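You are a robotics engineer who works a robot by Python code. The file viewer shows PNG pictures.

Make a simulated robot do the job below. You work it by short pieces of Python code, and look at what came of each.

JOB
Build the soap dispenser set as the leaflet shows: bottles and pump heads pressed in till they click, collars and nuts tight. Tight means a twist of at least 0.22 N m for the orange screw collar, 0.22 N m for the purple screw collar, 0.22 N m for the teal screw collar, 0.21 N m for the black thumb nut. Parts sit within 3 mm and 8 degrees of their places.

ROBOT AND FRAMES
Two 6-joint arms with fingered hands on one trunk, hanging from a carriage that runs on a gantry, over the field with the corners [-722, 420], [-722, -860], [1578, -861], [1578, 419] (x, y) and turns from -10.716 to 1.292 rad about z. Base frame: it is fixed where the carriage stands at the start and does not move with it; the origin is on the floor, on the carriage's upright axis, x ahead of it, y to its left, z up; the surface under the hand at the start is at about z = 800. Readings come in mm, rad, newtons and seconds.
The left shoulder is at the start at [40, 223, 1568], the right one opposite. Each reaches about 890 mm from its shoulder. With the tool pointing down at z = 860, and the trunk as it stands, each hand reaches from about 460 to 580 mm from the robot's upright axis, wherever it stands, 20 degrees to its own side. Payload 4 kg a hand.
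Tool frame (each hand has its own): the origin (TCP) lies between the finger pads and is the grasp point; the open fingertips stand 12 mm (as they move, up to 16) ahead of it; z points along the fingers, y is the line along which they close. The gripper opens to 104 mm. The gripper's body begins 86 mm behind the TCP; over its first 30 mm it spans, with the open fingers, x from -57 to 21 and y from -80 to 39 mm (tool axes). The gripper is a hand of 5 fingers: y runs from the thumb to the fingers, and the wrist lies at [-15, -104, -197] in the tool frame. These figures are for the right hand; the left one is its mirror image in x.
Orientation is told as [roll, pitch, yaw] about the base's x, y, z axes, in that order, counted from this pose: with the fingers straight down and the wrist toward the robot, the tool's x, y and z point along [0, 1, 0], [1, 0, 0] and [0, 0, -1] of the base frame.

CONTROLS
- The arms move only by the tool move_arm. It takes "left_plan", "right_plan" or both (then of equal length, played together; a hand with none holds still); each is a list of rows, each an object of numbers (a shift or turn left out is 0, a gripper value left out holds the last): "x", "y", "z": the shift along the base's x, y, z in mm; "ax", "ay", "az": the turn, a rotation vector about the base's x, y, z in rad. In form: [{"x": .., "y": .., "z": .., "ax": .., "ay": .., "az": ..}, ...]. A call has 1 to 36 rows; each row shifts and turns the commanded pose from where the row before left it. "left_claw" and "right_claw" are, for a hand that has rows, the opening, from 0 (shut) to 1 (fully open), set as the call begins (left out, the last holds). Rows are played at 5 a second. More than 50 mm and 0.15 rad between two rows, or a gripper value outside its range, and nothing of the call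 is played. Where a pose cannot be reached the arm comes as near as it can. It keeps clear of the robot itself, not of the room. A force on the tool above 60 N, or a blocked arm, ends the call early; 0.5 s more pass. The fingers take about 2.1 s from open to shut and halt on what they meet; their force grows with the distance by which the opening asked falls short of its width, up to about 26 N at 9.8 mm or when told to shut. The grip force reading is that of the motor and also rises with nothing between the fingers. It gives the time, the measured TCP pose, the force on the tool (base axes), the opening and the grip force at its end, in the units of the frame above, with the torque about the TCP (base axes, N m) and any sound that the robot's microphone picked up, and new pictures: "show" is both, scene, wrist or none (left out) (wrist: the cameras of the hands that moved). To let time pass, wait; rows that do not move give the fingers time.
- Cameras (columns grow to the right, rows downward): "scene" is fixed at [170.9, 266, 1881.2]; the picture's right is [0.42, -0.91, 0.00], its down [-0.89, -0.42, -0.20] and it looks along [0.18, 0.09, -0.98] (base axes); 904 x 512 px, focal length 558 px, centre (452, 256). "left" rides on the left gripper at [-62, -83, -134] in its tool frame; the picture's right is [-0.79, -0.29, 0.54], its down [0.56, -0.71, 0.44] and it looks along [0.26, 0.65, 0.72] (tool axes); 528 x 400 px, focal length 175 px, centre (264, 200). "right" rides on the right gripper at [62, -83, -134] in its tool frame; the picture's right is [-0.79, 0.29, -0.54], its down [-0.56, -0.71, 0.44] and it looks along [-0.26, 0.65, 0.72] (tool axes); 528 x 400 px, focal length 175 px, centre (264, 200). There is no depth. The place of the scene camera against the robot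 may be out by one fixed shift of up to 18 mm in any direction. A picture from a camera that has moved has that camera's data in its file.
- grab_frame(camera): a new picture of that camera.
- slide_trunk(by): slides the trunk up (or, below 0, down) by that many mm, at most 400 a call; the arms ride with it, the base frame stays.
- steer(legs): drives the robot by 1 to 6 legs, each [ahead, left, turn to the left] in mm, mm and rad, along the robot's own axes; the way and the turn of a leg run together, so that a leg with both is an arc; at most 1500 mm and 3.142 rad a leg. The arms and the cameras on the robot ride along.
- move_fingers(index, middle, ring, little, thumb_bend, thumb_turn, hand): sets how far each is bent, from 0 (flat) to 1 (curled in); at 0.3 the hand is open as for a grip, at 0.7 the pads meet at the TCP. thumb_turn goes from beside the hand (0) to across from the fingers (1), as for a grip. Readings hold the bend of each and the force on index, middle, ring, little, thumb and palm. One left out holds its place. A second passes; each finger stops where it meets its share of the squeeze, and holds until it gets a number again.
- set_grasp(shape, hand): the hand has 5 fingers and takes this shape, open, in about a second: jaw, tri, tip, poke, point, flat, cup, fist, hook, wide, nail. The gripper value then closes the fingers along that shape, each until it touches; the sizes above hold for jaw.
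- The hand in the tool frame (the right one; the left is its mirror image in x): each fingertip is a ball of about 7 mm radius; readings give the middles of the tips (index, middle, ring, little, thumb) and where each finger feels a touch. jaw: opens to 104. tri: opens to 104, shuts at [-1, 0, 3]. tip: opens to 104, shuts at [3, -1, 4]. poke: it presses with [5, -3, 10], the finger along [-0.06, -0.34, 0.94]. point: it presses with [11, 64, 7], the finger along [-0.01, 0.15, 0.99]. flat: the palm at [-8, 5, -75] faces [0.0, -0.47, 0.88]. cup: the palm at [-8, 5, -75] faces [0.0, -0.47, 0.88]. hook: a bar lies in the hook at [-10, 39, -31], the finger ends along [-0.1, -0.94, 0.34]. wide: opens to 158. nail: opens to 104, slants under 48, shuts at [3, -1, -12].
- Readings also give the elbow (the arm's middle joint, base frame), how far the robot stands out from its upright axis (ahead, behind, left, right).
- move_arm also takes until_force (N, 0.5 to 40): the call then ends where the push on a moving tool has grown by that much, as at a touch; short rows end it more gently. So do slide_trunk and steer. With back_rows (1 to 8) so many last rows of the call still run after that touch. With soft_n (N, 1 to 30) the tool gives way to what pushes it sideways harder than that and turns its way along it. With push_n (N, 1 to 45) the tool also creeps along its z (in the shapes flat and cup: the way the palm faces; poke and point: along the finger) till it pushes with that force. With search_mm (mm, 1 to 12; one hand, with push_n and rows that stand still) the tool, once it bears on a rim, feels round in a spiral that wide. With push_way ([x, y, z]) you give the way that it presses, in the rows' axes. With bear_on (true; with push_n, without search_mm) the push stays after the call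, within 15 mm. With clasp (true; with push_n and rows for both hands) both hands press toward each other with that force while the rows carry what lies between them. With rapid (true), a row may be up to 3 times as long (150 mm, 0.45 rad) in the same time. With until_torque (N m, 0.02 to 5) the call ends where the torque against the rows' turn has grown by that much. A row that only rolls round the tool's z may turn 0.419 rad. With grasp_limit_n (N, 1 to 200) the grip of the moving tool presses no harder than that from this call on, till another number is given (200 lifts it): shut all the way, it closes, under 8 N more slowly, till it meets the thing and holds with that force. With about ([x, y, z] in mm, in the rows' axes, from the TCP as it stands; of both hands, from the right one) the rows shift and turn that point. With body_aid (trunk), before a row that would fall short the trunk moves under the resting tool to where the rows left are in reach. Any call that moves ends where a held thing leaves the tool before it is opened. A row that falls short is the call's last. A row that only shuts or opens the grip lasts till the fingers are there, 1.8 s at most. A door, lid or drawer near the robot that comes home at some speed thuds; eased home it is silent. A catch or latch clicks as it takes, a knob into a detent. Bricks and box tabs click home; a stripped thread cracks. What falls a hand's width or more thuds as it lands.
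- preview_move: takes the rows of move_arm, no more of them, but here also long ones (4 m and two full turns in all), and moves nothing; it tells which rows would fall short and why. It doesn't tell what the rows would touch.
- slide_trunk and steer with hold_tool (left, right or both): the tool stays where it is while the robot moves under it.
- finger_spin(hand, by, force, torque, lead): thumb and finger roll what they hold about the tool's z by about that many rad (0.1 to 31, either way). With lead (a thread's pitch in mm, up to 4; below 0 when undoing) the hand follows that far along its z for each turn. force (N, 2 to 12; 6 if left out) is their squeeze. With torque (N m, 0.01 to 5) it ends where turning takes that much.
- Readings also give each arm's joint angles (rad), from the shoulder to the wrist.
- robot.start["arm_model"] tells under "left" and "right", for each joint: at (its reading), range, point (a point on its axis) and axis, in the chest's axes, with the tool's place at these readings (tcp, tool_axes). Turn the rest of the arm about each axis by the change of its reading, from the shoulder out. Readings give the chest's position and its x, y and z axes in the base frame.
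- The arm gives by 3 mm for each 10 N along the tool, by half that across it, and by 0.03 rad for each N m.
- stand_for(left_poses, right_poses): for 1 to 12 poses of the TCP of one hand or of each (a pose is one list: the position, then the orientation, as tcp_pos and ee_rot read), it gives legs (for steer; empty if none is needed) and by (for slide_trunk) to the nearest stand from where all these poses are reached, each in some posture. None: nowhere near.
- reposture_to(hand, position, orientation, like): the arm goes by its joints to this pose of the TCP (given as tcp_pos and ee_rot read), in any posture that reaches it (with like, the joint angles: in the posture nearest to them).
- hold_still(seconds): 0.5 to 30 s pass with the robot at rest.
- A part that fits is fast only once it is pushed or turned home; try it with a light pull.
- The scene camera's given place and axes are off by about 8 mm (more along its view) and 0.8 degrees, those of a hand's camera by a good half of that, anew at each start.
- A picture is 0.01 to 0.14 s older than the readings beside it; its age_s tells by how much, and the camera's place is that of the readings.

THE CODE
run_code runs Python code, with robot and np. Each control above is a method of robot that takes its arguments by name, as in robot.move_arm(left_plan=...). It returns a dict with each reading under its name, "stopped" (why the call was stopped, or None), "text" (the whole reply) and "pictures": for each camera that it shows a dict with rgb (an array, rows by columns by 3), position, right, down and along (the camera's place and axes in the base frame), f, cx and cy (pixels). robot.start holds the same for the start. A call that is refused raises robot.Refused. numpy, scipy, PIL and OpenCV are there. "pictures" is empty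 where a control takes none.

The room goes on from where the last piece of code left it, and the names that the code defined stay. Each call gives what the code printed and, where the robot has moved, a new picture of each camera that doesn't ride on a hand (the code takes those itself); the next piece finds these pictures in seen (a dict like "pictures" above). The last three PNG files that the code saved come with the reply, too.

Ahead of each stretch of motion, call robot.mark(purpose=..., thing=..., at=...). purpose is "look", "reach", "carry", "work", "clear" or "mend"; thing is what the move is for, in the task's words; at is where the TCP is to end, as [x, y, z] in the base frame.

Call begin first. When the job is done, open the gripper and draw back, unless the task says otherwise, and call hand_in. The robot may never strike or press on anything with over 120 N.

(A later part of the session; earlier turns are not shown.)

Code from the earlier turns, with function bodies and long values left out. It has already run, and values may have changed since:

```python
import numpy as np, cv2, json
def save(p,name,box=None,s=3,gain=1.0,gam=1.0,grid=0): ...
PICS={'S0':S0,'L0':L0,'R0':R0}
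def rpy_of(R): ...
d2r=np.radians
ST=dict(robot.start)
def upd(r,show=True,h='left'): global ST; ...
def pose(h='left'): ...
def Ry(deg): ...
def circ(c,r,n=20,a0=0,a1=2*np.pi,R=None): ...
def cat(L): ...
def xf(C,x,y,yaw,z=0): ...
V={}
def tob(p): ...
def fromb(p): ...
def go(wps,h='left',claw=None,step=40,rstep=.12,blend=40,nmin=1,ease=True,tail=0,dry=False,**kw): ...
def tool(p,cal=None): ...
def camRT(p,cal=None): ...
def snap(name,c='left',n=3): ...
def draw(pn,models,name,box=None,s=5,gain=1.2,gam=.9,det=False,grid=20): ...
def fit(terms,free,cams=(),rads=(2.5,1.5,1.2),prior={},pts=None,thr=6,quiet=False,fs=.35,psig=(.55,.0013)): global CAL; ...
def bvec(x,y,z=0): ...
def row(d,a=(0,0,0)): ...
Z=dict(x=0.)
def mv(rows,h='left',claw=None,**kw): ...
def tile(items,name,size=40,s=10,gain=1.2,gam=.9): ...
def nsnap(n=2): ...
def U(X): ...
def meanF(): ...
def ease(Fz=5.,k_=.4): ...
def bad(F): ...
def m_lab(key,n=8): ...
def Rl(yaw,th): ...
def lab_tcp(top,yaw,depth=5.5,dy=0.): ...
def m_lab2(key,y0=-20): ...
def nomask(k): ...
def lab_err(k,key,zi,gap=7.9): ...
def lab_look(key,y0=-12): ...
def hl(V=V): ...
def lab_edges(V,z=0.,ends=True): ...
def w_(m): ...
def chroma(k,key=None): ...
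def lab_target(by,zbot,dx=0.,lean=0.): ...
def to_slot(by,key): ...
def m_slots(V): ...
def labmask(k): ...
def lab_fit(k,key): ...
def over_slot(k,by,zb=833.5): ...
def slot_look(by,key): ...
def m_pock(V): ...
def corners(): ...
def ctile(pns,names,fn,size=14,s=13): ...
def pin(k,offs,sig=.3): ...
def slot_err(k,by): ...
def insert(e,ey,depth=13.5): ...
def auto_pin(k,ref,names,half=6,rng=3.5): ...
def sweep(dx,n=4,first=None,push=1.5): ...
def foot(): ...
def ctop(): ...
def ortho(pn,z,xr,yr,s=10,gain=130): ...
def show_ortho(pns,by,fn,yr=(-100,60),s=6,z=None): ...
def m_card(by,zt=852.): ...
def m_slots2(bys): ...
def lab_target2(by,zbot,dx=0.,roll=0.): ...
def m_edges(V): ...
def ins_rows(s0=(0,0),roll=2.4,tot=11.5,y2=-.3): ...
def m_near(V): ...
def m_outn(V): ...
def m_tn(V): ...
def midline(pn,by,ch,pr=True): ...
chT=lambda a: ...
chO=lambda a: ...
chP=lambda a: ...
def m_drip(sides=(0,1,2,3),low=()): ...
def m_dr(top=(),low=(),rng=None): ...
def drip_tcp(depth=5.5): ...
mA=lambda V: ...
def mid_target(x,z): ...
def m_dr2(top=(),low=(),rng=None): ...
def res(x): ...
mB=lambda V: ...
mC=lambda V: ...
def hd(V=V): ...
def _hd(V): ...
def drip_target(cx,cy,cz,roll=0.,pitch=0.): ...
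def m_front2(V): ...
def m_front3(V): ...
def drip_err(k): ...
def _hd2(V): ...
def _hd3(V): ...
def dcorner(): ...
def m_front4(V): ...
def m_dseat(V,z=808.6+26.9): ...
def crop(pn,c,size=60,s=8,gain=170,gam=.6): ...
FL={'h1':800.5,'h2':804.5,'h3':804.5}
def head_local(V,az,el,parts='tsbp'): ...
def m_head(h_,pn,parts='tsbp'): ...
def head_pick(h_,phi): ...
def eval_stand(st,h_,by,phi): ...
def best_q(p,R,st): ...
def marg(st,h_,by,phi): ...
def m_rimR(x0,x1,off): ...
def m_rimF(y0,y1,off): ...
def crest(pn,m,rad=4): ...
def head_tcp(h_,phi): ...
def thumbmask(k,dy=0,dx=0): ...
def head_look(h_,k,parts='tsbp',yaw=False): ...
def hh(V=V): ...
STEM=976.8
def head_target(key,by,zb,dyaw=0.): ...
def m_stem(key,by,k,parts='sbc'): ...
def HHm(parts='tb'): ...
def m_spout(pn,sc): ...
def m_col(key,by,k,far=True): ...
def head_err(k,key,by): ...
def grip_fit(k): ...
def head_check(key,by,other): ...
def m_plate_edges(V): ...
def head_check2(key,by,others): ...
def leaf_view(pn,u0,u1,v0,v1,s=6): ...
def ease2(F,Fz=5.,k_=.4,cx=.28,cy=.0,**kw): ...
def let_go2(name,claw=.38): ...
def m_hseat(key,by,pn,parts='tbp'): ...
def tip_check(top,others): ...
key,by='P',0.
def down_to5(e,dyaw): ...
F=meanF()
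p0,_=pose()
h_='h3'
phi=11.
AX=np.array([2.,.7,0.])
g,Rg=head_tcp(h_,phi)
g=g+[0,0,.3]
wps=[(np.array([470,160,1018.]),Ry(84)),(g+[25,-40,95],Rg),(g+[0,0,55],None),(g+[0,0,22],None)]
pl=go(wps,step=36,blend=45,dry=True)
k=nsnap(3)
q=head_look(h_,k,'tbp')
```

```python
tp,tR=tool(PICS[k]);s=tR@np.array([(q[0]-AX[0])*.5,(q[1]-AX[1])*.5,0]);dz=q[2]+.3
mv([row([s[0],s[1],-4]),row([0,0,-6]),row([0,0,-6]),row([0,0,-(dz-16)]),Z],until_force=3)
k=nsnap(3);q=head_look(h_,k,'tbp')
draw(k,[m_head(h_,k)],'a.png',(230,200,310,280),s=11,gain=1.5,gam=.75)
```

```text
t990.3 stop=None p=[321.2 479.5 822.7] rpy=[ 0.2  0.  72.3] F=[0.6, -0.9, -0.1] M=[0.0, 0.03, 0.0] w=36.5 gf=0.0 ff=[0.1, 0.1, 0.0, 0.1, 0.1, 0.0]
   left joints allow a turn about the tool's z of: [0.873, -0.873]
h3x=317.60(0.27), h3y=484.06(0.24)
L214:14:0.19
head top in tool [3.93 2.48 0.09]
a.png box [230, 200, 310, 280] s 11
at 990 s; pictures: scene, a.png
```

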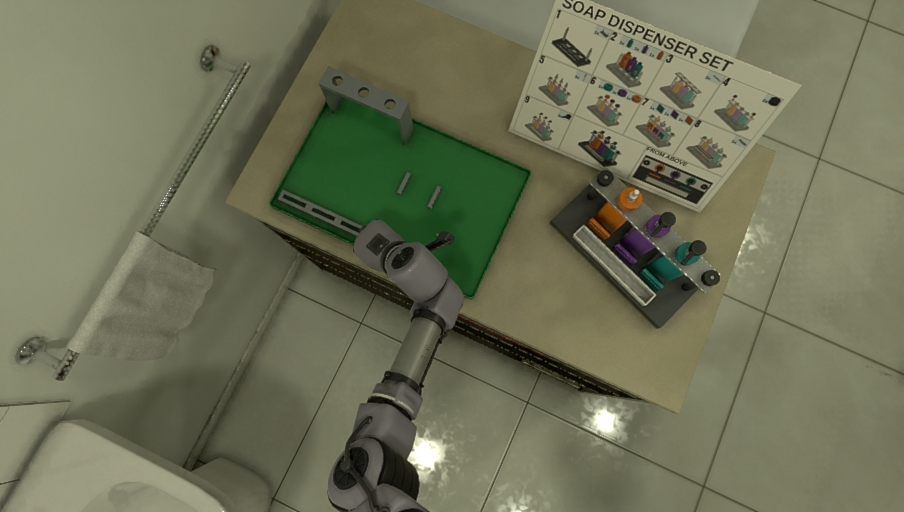

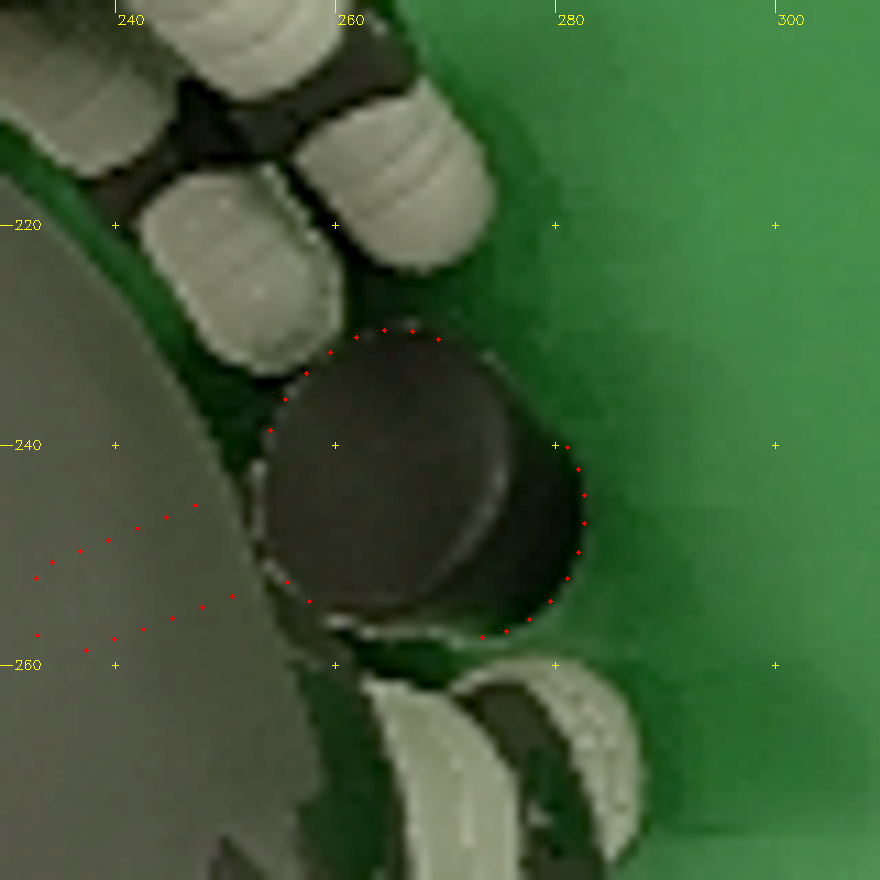

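```python
tp,tR=tool(PICS[k]);s=tR@np.array([(q[0]-AX[0])*.7,(q[1]-AX[1])*.7,0]);s[2]=-.2
mv([row(s),Z,Z,Z,Z],claw=0,grasp_limit_n=24)
k=nsnap(3);tp,tR=tool(PICS[k]);q=tR.T@(np.array([V[h_+'x'],V[h_+'y'],FL[h_]+V['aH']])-tp);print(q)
yw=np.degrees(rpy_of(tR))[2]
V.update(hx=2.,hy=.7,hz=q[2]/2,hw=yw+90-V[h_+'w'],hrx=0.,hry=0.);phi=V['hw'];grip_fit(k)
key,by='O',68.
pt,Rt=head_target('s'+key,by,STEM+28)
p0,R0_=pose()
wps=[(p0+[0,0,30],None),(p0+[15,-25,100],None),(np.array([470,240,1022.]),Rt),(pt+[-12,18,3],None),(pt,None)]
pl=go(wps,step=34,blend=40,dry=True);print([tob(p).round().tolist() for p,R in pl[8:]])
draw(k,[HHm('b')],'a.png',(230,200,310,280),s=9,gain=1.8,gam=.7)
```

```text
t991.7 stop=None p=[319.4 483.4 823.3] rpy=[ 0.2  0.  72.3] F=[-0.3, 0.3, 0.1] M=[0.02, 0.0, -0.02] w=17.6 gf=18.3 ff=[8.8, 7.4, 0.0, 0.1, 15.4, 0.0]
   left_mean force: [-0.17, 0.22, -0.04]
   left_touch: [[-3.9, 9.9, 4.1], [8.1, 10.4, 4.2], -, -, [1.2, -14.8, 3.1]]
   right_mean force: [-0.07, 0.05, 0.21]
   left joints allow a turn about the tool's z of: [0.873, -0.873]
[ 1.29  0.83 -0.73]
hx=2.24(0.26), hy=0.05(0.49)
L215:9:0.14
left n=17 err=0.0 margin=0.23 maxjump=0.21 q=[ 0.99  0.06  0.53 -0.61 -1.56  1.63] elbow=[ 221.   26. 1228.] elbow max y=343 min z=1112
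[[-201.0, 203.0, 990.0], [-175.0, 184.0, 1002.0], [-150.0, 165.0, 1014.0], [-122.0, 147.0, 1021.0], [-94.0, 129.0, 1024.0], [-65.0, 112.0, 1025.0], [-36.0, 94.0, 1026.0], [-7.0, 76.0, 1025.0], [2.0, 69.0, 1024.0]]
a.png box [230, 200, 310, 280] s 9
at 992 s; pictures: scene, a.png
```

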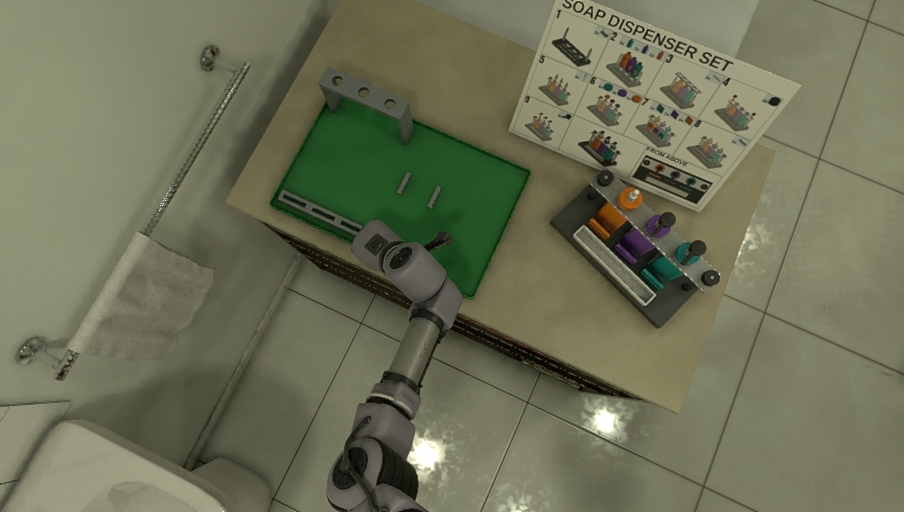

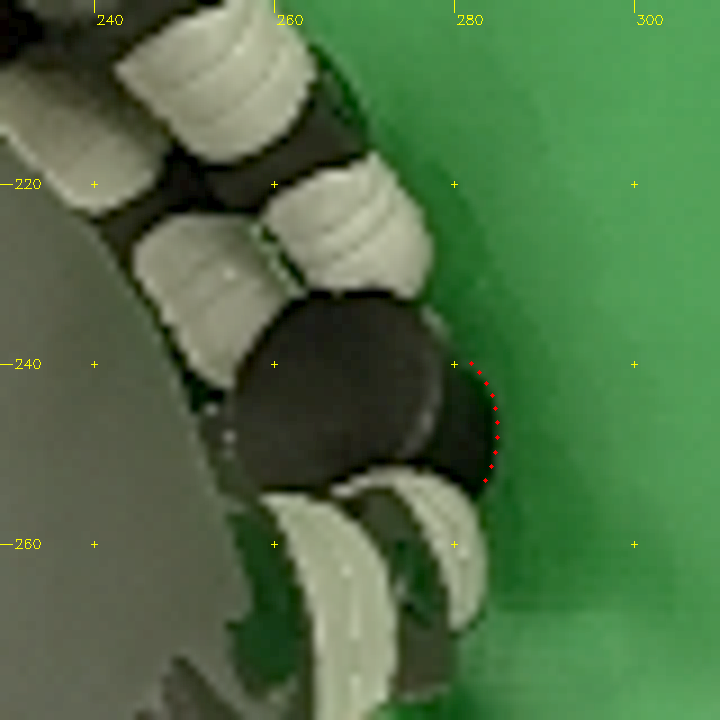

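```python
robot.mark(purpose='carry',thing='pump head',at=head_target('s'+key,by,STEM-9)[0].tolist())
go(wps,step=34,blend=40,tail=1)
k=nsnap(4);nomask(k);snap('S216','scene',4)
fit([(k,HHm('b'))],['hx','hy'],rads=(1.8,1.3,1.2),thr=6,prior=dict(hx=.8,hy=.8))
fit([(k,m_col('qO',by,k))],[],(k,),rads=(2.2,1.3,1.2),thr=5,psig=(1.,.0013))
fit([(k,m_stem('sO',by,k,'slb'))],['sOx','sOy'],rads=(1.2,1.),thr=4,prior=dict(sOx=.35,sOy=.35))
fit([('S216',m_spout(k,0))],['hw'],rads=(1.5,1.),thr=5,prior=dict(hw=3))
e=head_err(k,'sO',by)
tile([(k,[m_col('qO',by,k),m_stem('sO',by,k,'slb'),HHm('tb')],fromb([0,by,985])),('S216',[m_spout(k,0),m_hseat('HP',0,'S216','tp')],fromb([-15,48,1000]))],'a.png',size=76,s=11,gain=1.5,gam=.8)
```

```text
t995.5 stop=None p=[ 565.3  110.5 1021.7] rpy=[-0.2  0.2 79.6] F=[0.8, -0.4, -0.3] M=[0.01, -0.05, 0.02] w=13.6 gf=24.4 ff=[14.0, 10.7, 0.0, 0.0, 21.7, 0.0]
   left_touch: [[-4.8, 11.2, 5.6], [8.1, 9.7, 4.7], -, -, [-1.2, -13.2, 2.1]]
   left joints allow a turn about the tool's z of: [2.618, -0.175]
hx=1.81(0.20), hy=-0.63(0.39)
L216:10:0.07
L216 [ 0.45 -0.04 -0.02] [-0. -0. -0.] sd [0.27 0.36 0.83]
L216:22:0.13
sOx=0.52(0.23), sOy=1.05(0.22)
L216:19:0.15
hw=8.92(0.57)
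S216:8:0.17
underside from stem top [ 0.   -1.89 26.58] spout 2.2 tilt [-0.18  0.12]
at 995 s; pictures: scene, t.png, a.png
```

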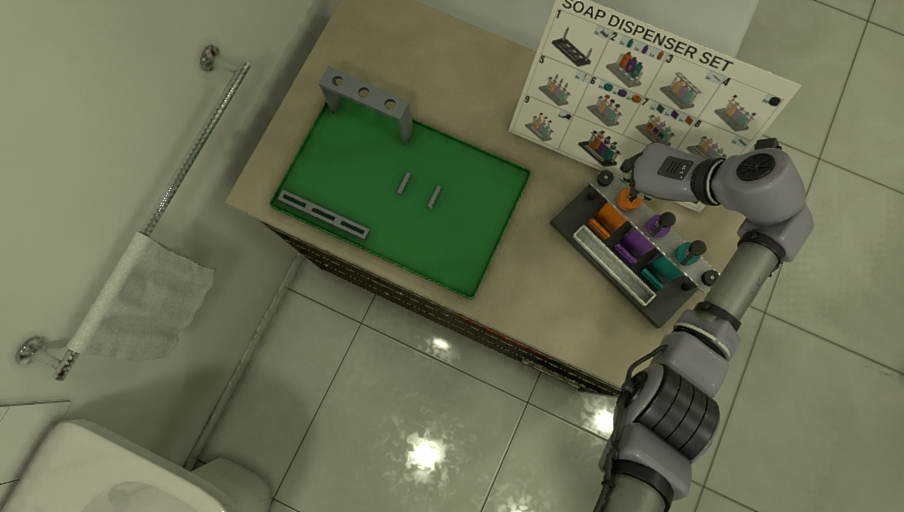

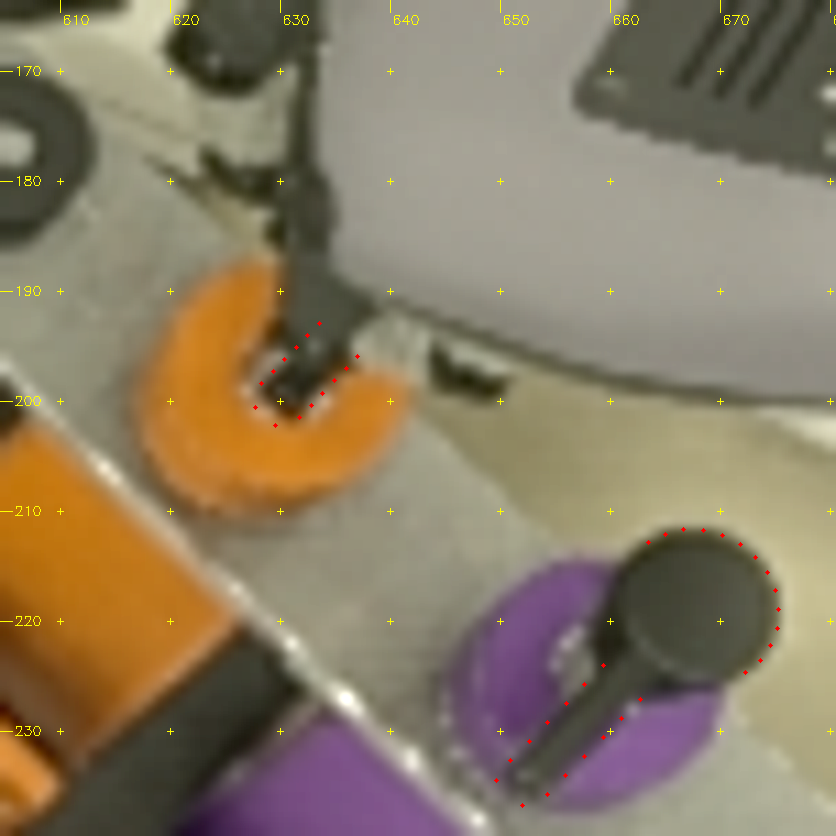

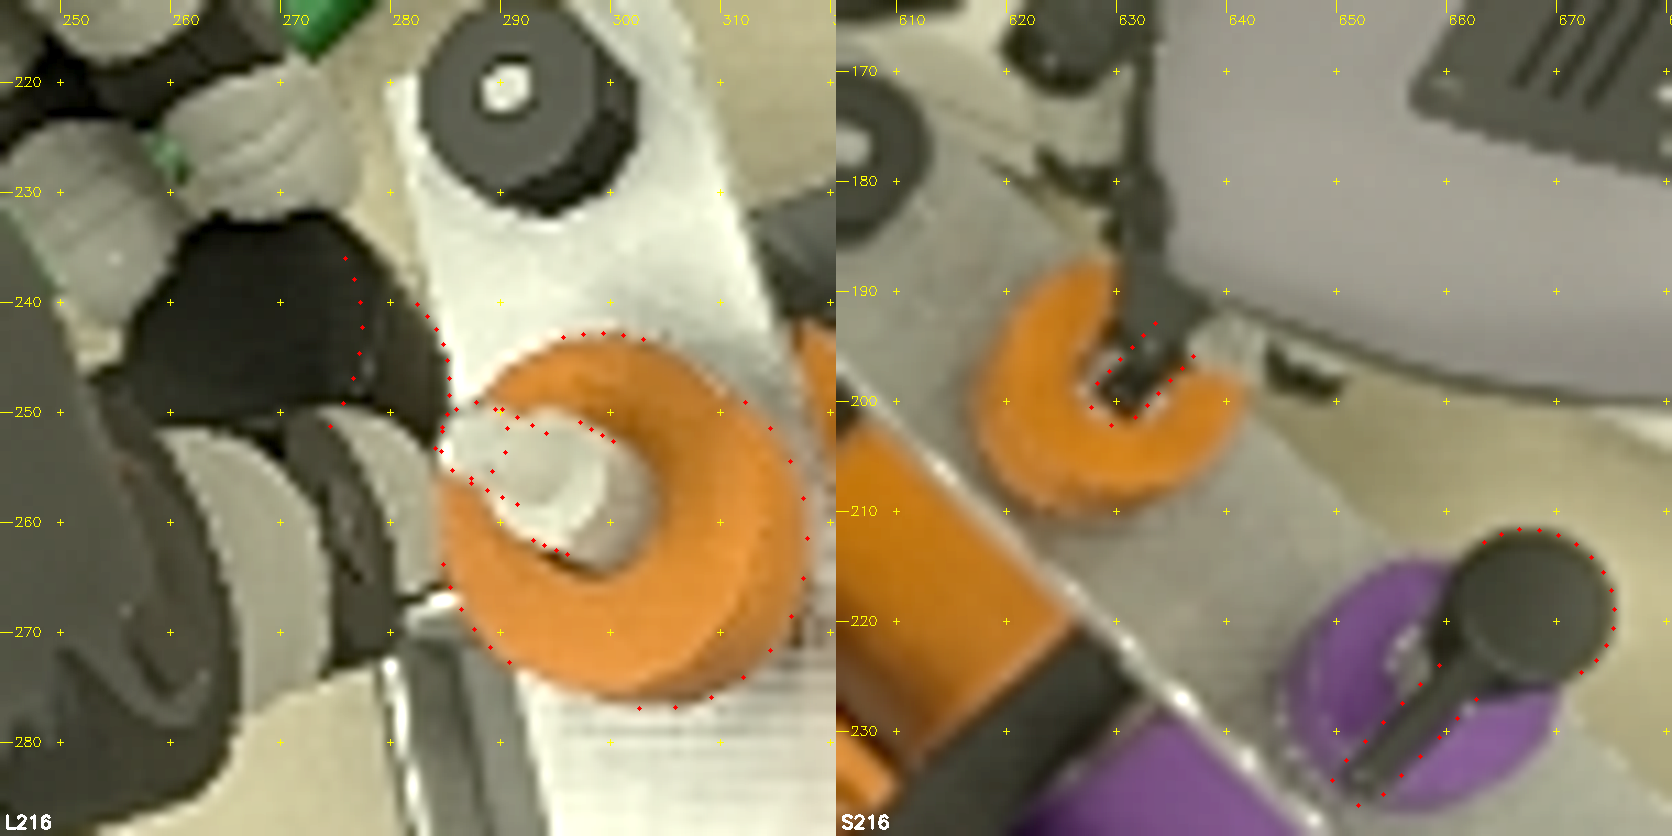

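```python
s=bvec(-.1,.45);dz=e[2]-5.5;R=pose()[1]
mv([row([s[0],s[1],-4],(0,0,d2r(-1.6))),row([0,0,-(dz-4)*.4]),row([0,0,-(dz-4)*.35]),row([0,0,-(dz-4)*.25]),Z],until_force=2.5,about=(R@hh()[0]).tolist())
def m_nutL(k):
    t=camRT(PICS[k])[1];c=fromb([0,125,0]);az=np.arctan2(t[1]-c[1],t[0]-c[0])-d2r(V['bw'])
    return lambda V:xf(cat([circ((V['nLx'],125+V['nLy'],939.),13.,8,az+1.7,az+4.6),circ((V['nLx'],125+V['nLy'],925.2),13.,8,az-1.2,az+1.5)]),V['bx'],V['by'],V['bw'])
V.update(nLx=0.,nLy=0.);fit([(k,m_nutL(k))],['nLx','nLy'],rads=(1.5,1.2),thr=6)
def head_check3():
    k=nsnap(3);grip_fit(k)
    fit([(k,m_col('qO',68,k,True)),(k,m_nutL(k))],[],(k,),rads=(1.8,1.3,1.2),thr=5,psig=(1.,.0013))
    return k,head_err(k,'sO',68)
k,e=head_check3()
```

```text
t996.7 stop=None p=[ 564.2  110.9 1001.5] rpy=[-0.1  0.2 78.4] F=[0.9, 0.1, -0.1] M=[-0.03, -0.02, 0.01] w=13.7 gf=24.0 ff=[13.8, 11.3, 0.0, 0.0, 21.9, 0.0]
   left_touch: [[-4.4, 9.9, 4.9], [7.4, 9.9, 3.9], -, -, [-0.9, -13.1, 3.6]]
   left joints allow a turn about the tool's z of: [2.618, -0.175]
nLx=0.38(0.33), nLy=0.41(0.33)
L216:16:0.12
hx=1.99(0.20), hy=-1.00(0.36)
L217:10:0.06
L217 [ 1.8   0.03 -0.45] [-0.   -0.01 -0.  ] sd [0.23 0.34 0.66]
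L217:19:0.09 L217:16:0.18
underside from stem top [ 0.13 -1.02  6.03] spout 0.9 tilt [-0.17  0.25]
at 997 s; pictures: scene
```

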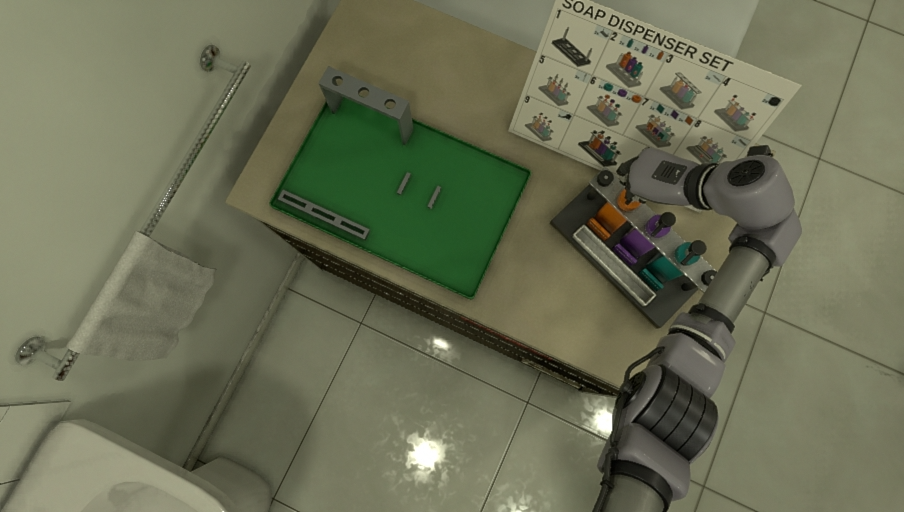

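```python
s=bvec(.45,.45)
mv([row([s[0],s[1],-1.3]),row([0,0,-2.]),Z])
k,e=head_check3()
if np.hypot(*(e[:2]-[.8,-.4]))<.75:
    mv([row([0,0,-1.3])]*5+[row([0,0,-2])]*3+[Z],until_force=3)
    k,e=head_check3()
```

```text
t997.6 stop=None p=[565.3 112.5 997.6] rpy=[-0.2  0.2 78.4] F=[0.1, -0.2, -0.4] M=[-0.02, 0.04, -0.01] w=13.1 gf=23.7 ff=[13.0, 13.0, 0.1, 0.0, 22.8, 0.0]
   left_touch: [[-3.8, 10.8, 5.5], [7.7, 9.7, 4.1], -, -, [1.7, -12.7, 3.8]]
   left joints allow a turn about the tool's z of: [2.443, 0.0]
hx=2.59(0.22), hy=-0.81(0.36)
L218:10:0.08
L218 [ 1.66 -0.09 -0.6 ] [-0.   -0.01  0.  ] sd [0.23 0.34 0.66]
L218:19:0.18 L218:15:0.18
underside from stem top [ 0.14 -0.04  1.43] spout 0.9 tilt [-0.25  0.18]
t999.3 stop=stopped in row 6 (left hand): the force on the tool changed by as much as was asked; the commanded pose now lies on the row's line, as far along as the tool got p=[566.  111.3 994.7] rpy=[-0.1  0.2 78.4] F=[0.0, -1.4, -0.1] M=[-0.01, 0.01, 0.0] w=13.2 gf=23.6 ff=[13.3, 12.4, 0.1, 0.0, 22.4, 0.0]
   left_touch: [[-3.9, 10.4, 5.0], [7.7, 9.7, 4.6], -, -, [-0.7, -13.5, 2.8]]
   left joints allow a turn about the tool's z of: [2.443, 0.0]
   stopped in row 6 (left hand): the force on the tool changed by as much as was asked; the commanded pose now lies on the row's line, as far along as the tool got
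hx=2.73(0.20), hy=-0.93(0.36)
L219:10:0.08
L219 [ 1.55  0.18 -0.47] [-0.   -0.01 -0.  ] sd [0.23 0.35 0.69]
L219:19:0.15 L219:13:0.17
underside from stem top [ 0.62 -0.59 -1.28] spout 0.9 tilt [-0.2  0.2]
at 999 s; pictures: scene
```

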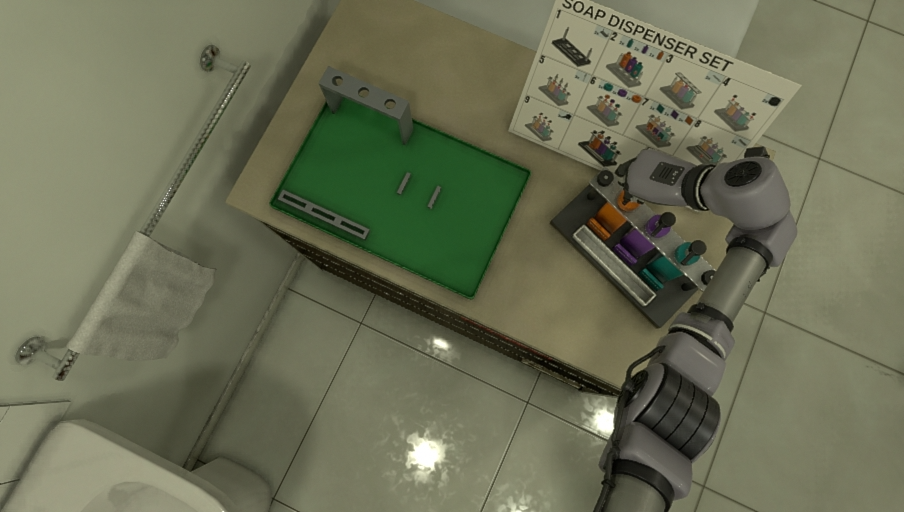

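```python
robot.mark(purpose='work',thing='pump head',at=(pose()[0]-[0,0,8]).tolist())
mv([Z]*7,push_n=13,push_way=[0,0,-1])
upd(robot.hold_still(seconds=.5));F=meanF()
k,e=head_check3()
save(PICS[k],'a.png',(240,190,325,285),s=9,gain=1.4,gam=.8)
```

```text
t1000.8 stop=None p=[567.7 112.3 990.3] rpy=[-0.2  0.1 78.3] F=[-6.2, -1.7, 12.7] M=[-0.03, 0.11, 0.03] w=13.9 gf=23.6 ff=[12.0, 15.4, 0.0, 0.0, 26.3, 0.0]
   left_mean force: [-4.07, -1.13, 9.65]
   left_touch: [[-4.1, 9.0, 4.2], [7.9, 10.1, 4.0], -, -, [-0.1, -13.6, 3.0]]
   right_mean force: [0.06, -0.19, 0.09]
   left joints allow a turn about the tool's z of: [2.443, 0.0]
t1001.3 stop=None p=[567.7 112.3 990.3] rpy=[-0.2  0.1 78.3] F=[-5.7, -1.7, 12.9] M=[-0.06, 0.13, 0.01] w=13.9 gf=24.2 ff=[12.1, 15.2, 0.1, 0.0, 26.3, 0.0]
   left_mean force: [-5.52, -1.6, 11.95]
   left_touch: [[-3.7, 9.4, 4.0], [7.7, 9.4, 4.0], -, -, [0.4, -14.0, 3.1]]
   right_mean force: [-0.02, 0.32, -0.03]
hx=3.58(0.45), hy=-0.53(0.47)
L220:4:0.36
L220 [ 1.97 -0.47 -0.01] [-0.   -0.01 -0.  ] sd [0.23 0.35 0.67]
L220:19:0.18 L220:13:0.18
underside from stem top [ 1.28  0.52 -5.12] spout 0.9 tilt [-0.29  0.17]
at 1001 s; pictures: scene, a.png
```

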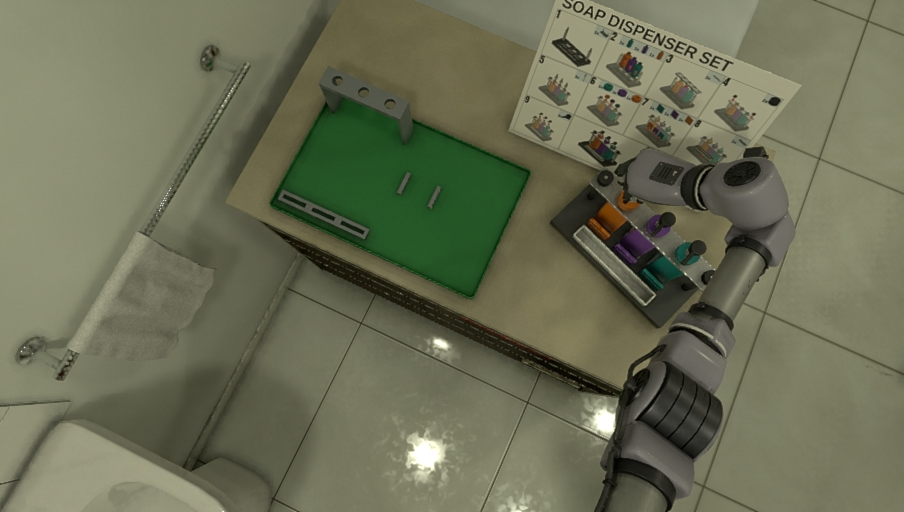

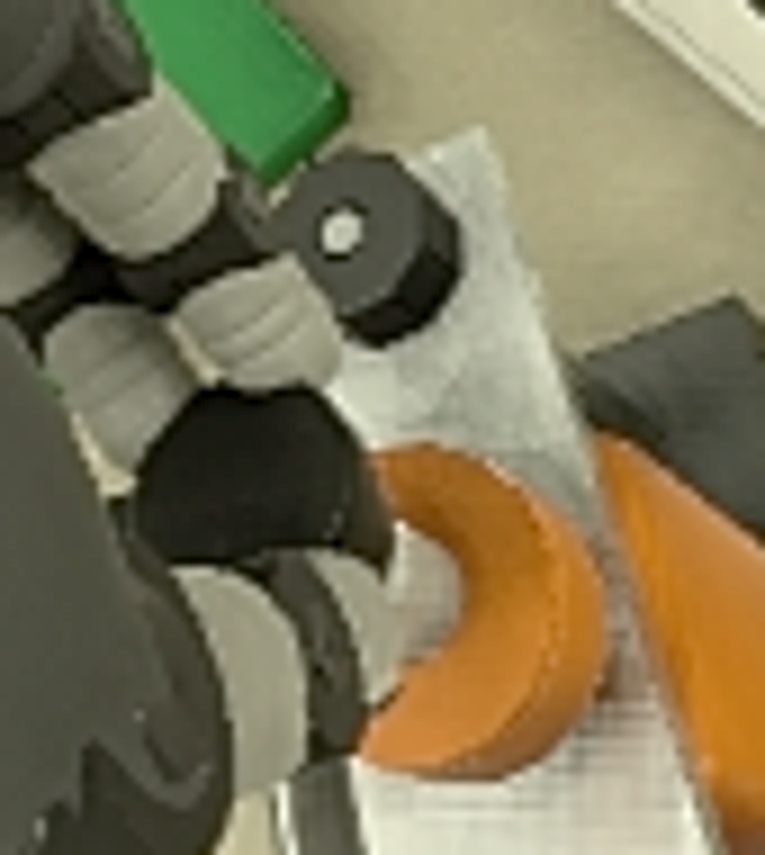

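```python
mv([row([-.6,-.2,0])]*3+[Z]*5,push_n=14,push_way=[0,0,-1])
upd(robot.hold_still(seconds=.5));F=meanF()
k,e=head_check3()
```

```text
t1003.4 stop=None p=[566.7 112.  986.2] rpy=[-0.3  0.  78.2] F=[-2.7, -0.6, 9.6] M=[-0.05, 0.06, -0.01] w=14.8 gf=24.5 ff=[14.1, 13.4, 0.0, 0.1, 24.2, 0.0]
   left_mean force: [-3.24, -0.35, 12.15]
   left_touch: [[-4.3, 9.7, 4.0], [7.6, 9.9, 3.3], -, -, [0.0, -13.7, 2.8]]
   right_mean force: [-0.04, 0.22, -0.13]
   left joints allow a turn about the tool's z of: [2.443, 0.0]
   heard: snap
t1003.9 stop=None p=[566.7 112.  986.3] rpy=[-0.3  0.  78.2] F=[-2.7, 0.3, 9.5] M=[-0.01, 0.07, -0.04] w=14.9 gf=24.2 ff=[14.3, 13.4, 0.0, 0.0, 24.1, 0.0]
   left_mean force: [-2.65, 0.53, 8.67]
   left_touch: [[-3.3, 10.0, 4.8], [7.5, 10.1, 3.3], -, -, [0.7, -14.7, 3.3]]
   right_mean force: [-0.04, -0.17, -0.25]
hx=3.54(0.22), hy=-0.69(0.39)
L221:10:0.18
L221 [ 1.    0.2  -0.04] [ 0.   -0.01 -0.01] sd [0.22 0.34 0.66]
L221:19:0.17 L221:12:0.17
underside from stem top [-0.2  -0.26 -9.33] spout 0.8 tilt [-0.3   0.03]
at 1004 s; pictures: scene
```

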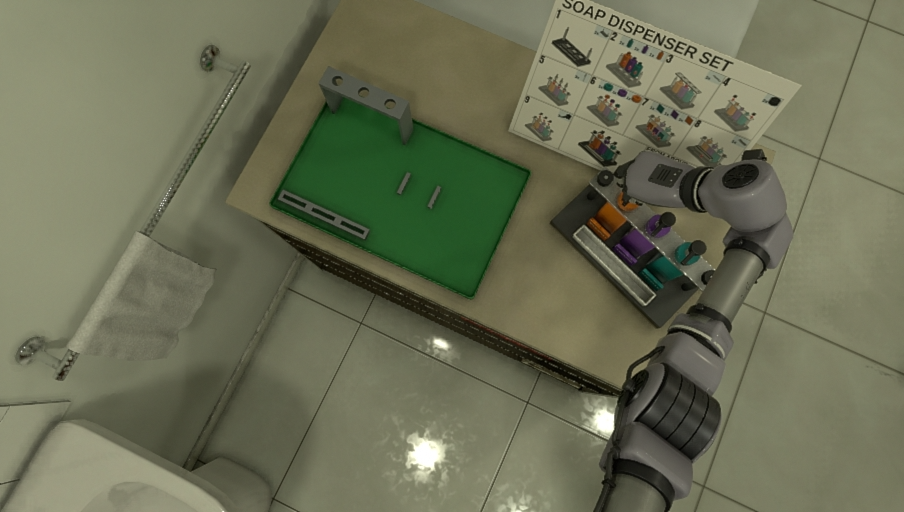

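```python
mv([row([0,.05,1.]),row([0,.05,.9]),Z,Z,Z,Z],grasp_limit_n=13)
upd(robot.hold_still(seconds=.5));F=meanF()
```

```text
t1005.2 stop=None p=[566.6 112.4 986.3] rpy=[-0.3  0.1 78.2] F=[-1.4, -0.2, 6.9] M=[0.0, 0.03, 0.0] w=16.4 gf=13.5 ff=[9.1, 6.9, 0.0, 0.0, 14.5, 0.1]
   left_mean force: [-2.15, -0.26, 6.45]
   left_touch: [[-4.0, 9.3, 4.1], [7.8, 9.9, 4.2], -, -, [0.5, -14.4, 2.5]]
   right_mean force: [-0.01, 0.24, 0.14]
   left joints allow a turn about the tool's z of: [2.443, 0.0]
t1005.7 stop=None p=[566.6 112.4 986.5] rpy=[-0.3  0.1 78.2] F=[-2.0, -1.1, 7.8] M=[-0.02, 0.03, 0.02] w=15.6 gf=12.8 ff=[8.0, 7.0, 0.0, 0.0, 13.8, 0.1]
   left_mean force: [-2.11, -0.97, 6.35]
   left_touch: [[-3.9, 10.2, 3.5], [7.8, 10.1, 5.4], -, -, [0.3, -14.1, 2.8]]
   right_mean force: [0.12, 0.16, 0.14]
at 1006 s; pictures: scene
```

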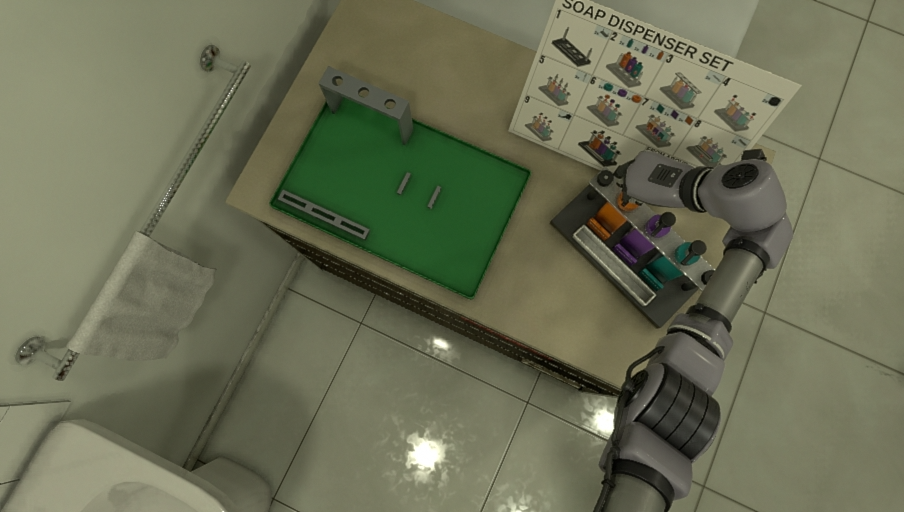

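```python
print(Z)
try:
    print(pose())
except Exception as e: print(e)
```

```text
{'x': 0.0}
(array([566.6, 112.4, 986.5]), array([[-0.98,  0.21,  0.  ],
       [ 0.21,  0.98, -0.  ],
       [-0.  , -0.  , -1.  ]]))
at 1006 s; pictures: none, as the robot has not moved
```

```python
robot.mark(purpose='clear',thing='orange pump head',at=[566.4,112.1,988.5])
mv([row([0,-.15,.75]),row([0,-.15,.75]),Z,Z,Z,Z],grasp_limit_n=7)
print(meanF())
```

```text
t1007.2 stop=None p=[565.9 112.5 987.8] rpy=[-0.3  0.  78.2] F=[-0.2, 2.1, 3.1] M=[0.03, 0.0, 0.02] w=17.6 gf=7.9 ff=[6.3, 4.6, 0.0, 0.0, 6.8, 0.1]
   left_mean force: [-0.7, 1.55, 3.06]
   left_touch: [[-4.1, 9.7, 3.9], [8.4, 10.1, 5.5], -, -, [-1.0, -13.4, 2.7]]
   right_mean force: [0.31, -0.01, 0.17]
   left joints allow a turn about the tool's z of: [2.443, 0.0]
[-0.7   1.55  3.06]
at 1007 s; pictures: scene
```

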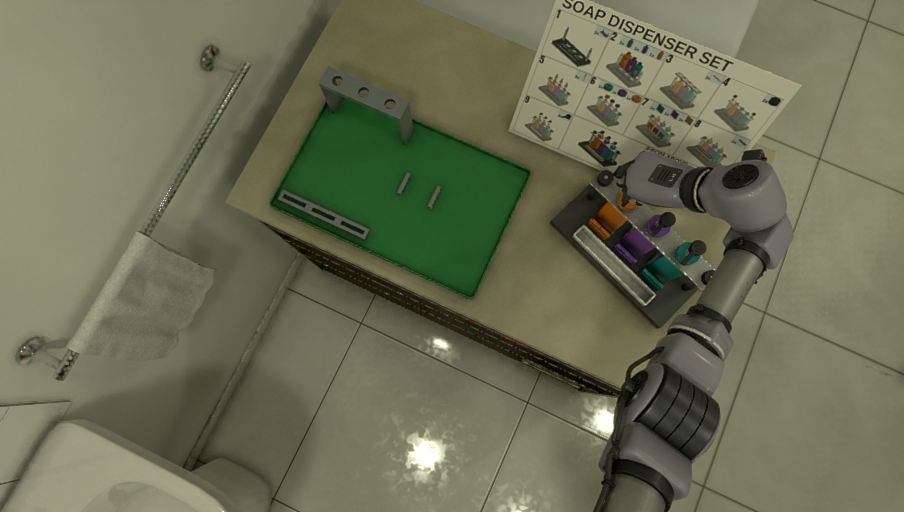

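```python
mv([row([0,.3,0]),row([0,.25,0]),Z,Z,Z,Z],grasp_limit_n=5)
print(meanF())
```

```text
t1008.5 stop=None p=[565.8 112.2 987.1] rpy=[-0.3  0.1 78.2] F=[-1.2, -0.1, 3.2] M=[-0.02, 0.02, 0.02] w=16.4 gf=5.2 ff=[4.1, 2.9, 0.0, 0.0, 5.9, 0.0]
   left_mean force: [0.28, -0.42, 2.8]
   left_touch: [[-4.6, 9.5, 4.4], [8.1, 9.9, 5.0], -, -, [-0.5, -14.1, 4.5]]
   right_mean force: [0.24, -0.22, 0.11]
   left joints allow a turn about the tool's z of: [2.443, 0.0]
[ 0.28 -0.42  2.8 ]
at 1009 s; pictures: scene
```

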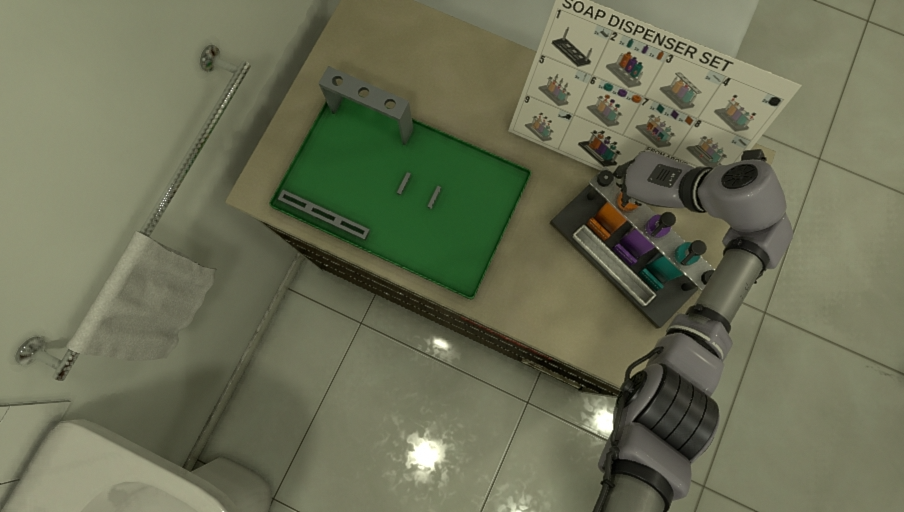

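```python
robot.mark(purpose='clear',thing='orange pump head',at=[565.8,112.2,1021])
mv([Z],claw=.38)
print(ST['left_fingertips'] if 'left_fingertips' in ST else [k for k in ST if k.startswith('left')])
```

```text
t1010.0 stop=None p=[564.2 112.1 985.1] rpy=[-0.2  0.3 78.3] F=[0.8, -0.9, -0.5] M=[-0.01, 0.01, 0.0] w=37.9 gf=0.0 ff=[0.0, 0.1, 0.0, 0.1, 0.0, 0.0]
   left_mean force: [0.21, -0.09, 1.23]
   right_mean force: [-0.05, 0.04, 0.0]
   left joints allow a turn about the tool's z of: [2.443, 0.0]
[[-8.4, 26.9, 4.3], [10.1, 26.4, 3.6], [26.0, -6.8, -55.8], [42.0, -10.6, -62.5], [0.1, -27.7, 3.6]]
at 1010 s; pictures: scene
```

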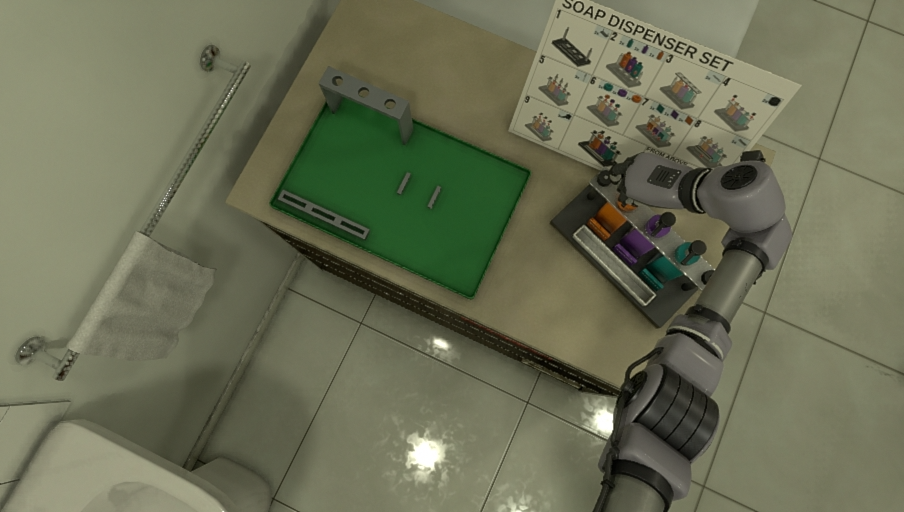

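```python
robot.mark(purpose='clear',thing='orange pump head',at=[564.2,112.1,1021])
mv([row([0,0,4]),row([0,0,9]),row([0,0,13]),row([0,0,10])])
```

```text
t1011.2 stop=None p=[ 565.8  112.9 1019.7] rpy=[-0.2  0.3 78.3] F=[-0.4, -0.3, 0.7] M=[-0.02, -0.01, 0.03] w=38.0 gf=0.0 ff=[0.0, 0.0, 0.0, 0.0, 0.0, 0.0]
   left joints allow a turn about the tool's z of: [2.618, -0.175]
at 1011 s; pictures: scene
```

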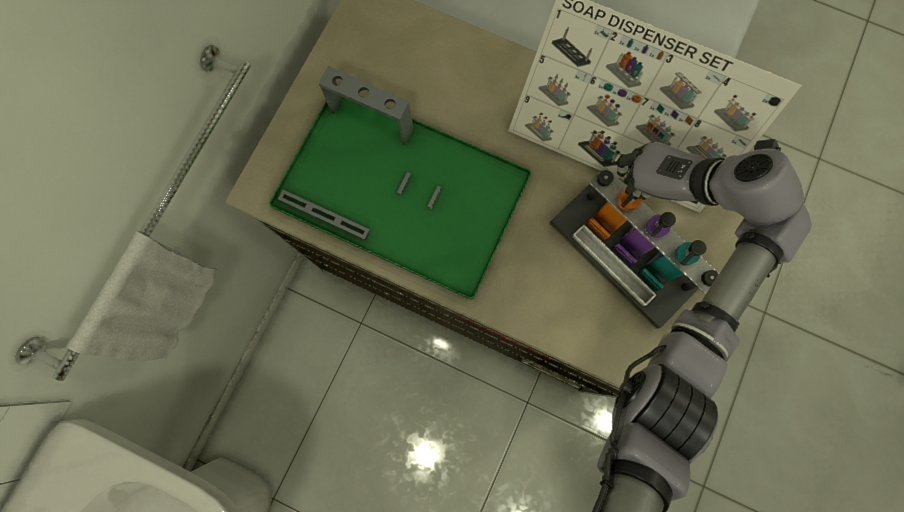

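```python
k=nsnap(3);print(k)
save(PICS[k],'/tmp/a.png',None,2.5,1.2,.9)
print({a:round(b,2) for a,b in V.items() if a[0] in 'Hq'})
draw(k,[m_hseat('HO',68,k),m_col('qO',68,k)],'/tmp/b.png',None,9)
p,R=pose()
for tgt in ([400,120,1050],[380,60,1050],[420,160,1040]):
    print(tgt); go([(np.array(tgt,float),R)],dry=True)
print(ST['left_elbow'] if 'left_elbow' in ST else '')
```

```text
L222
{'qx': 0.7, 'qy': 1.0, 'qz': 943.7, 'qrx': 0.0, 'qry': 0.0, 'qOx': np.float64(0.1), 'qOy': np.float64(0.47), 'qPx': np.float64(0.24), 'qPy': np.float64(0.08), 'qTx': np.float64(-0.04), 'qTy': np.float64(-0.11), 'HTz': np.float64(967.78), 'HTw': np.float64(-0.98), 'HTx': np.float64(0.88), 'HTy': np.float64(0.33), 'HPz': np.float64(967.72), 'HPw': np.float64(0.8), 'HPx': np.float64(0.3), 'HPy': np.float64(0.03)}
Traceback (most recent call last):
  File "code331", line 4, in <module>
    draw(k,[m_hseat('HO',68,k),m_col('qO',68,k)],'/tmp/b.png',None,9)
    ~~~~^^^^^^^^^^^^^^^^^^^^^^^^^^^^^^^^^^^^^^^^^^^^^^^^^^^^^^^^^^^^^
  File "code22", line 73, in draw
    p=PICS[pn];a=p['rgb'];Cs=[mpts(pn,m,V,CAL) for m in models]
                              ~~~~^^^^^^^^^^^^
  File "code22", line 33, in mpts
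    return m(W)
  File "code296", line 11, in f
    c=fromb([V[key+'x'],by+V[key+'y'],0]);return xf(head_local(V,az,el,parts),c[0],c[1],V['bw']+180+V[key+'w'],V[key+'z'])
             ~^^^^^^^^^
KeyError: 'HOx'
at 1011 s; pictures: a.png
```

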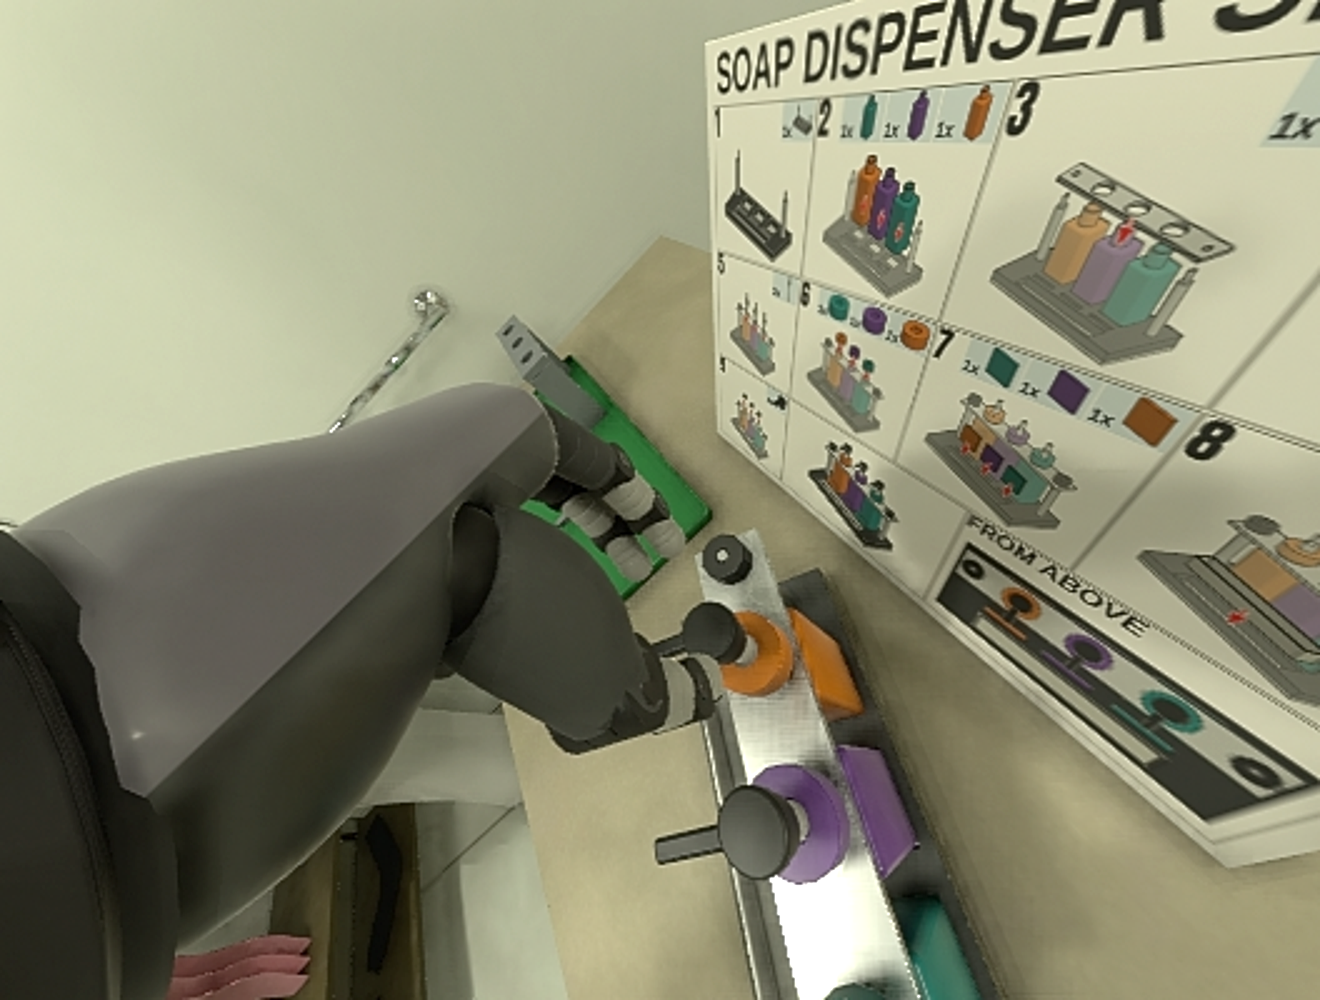

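```python
V.update(HOx=.3,HOy=.3,HOz=967.8,HOw=.8)
draw(k,[m_hseat('HO',68,k),m_col('qO',68,k),m_hseat('HP',0,k),m_col('qP',0,k)],'/tmp/b.png',None,9)
p,R=pose()
for tgt in ([400,120,1050],[380,60,1050],[420,160,1040],[400,20,1030]):
    print(tgt); go([(np.array(tgt,float),R)],dry=True)
print(ST['left_elbow'] if 'left_elbow' in ST else '')
```

```text
/tmp/b.png box [238, 225, 356, 368] s 9
[400, 120, 1050]
left n=6 err=0.0 margin=0.02 maxjump=0.26 q=[ 0.44  0.02  1.62 -0.7  -1.99  1.31] elbow=[  93.   45. 1093.] elbow max y=45 min z=1093
[380, 60, 1050]
left n=7 err=0.0 margin=0.03 maxjump=0.24 q=[ 0.43 -0.16  1.62 -0.87 -1.97  1.31] elbow=[  73.  -12. 1096.] elbow max y=28 min z=1096
[420, 160, 1040]
left n=6 err=0.0 margin=0.06 maxjump=0.25 q=[ 0.45  0.13  1.56 -0.57 -1.95  1.34] elbow=[ 104.   82. 1097.] elbow max y=82 min z=1097
[400, 20, 1030]
left n=6 err=0.0 margin=0.10 maxjump=0.23 q=[ 0.48 -0.23  1.45 -0.9  -1.91  1.41] elbow=[  79.  -37. 1108.] elbow max y=26 min z=1108
[217.8, 28.7, 1218.2]
at 1011 s; pictures: b.png
```

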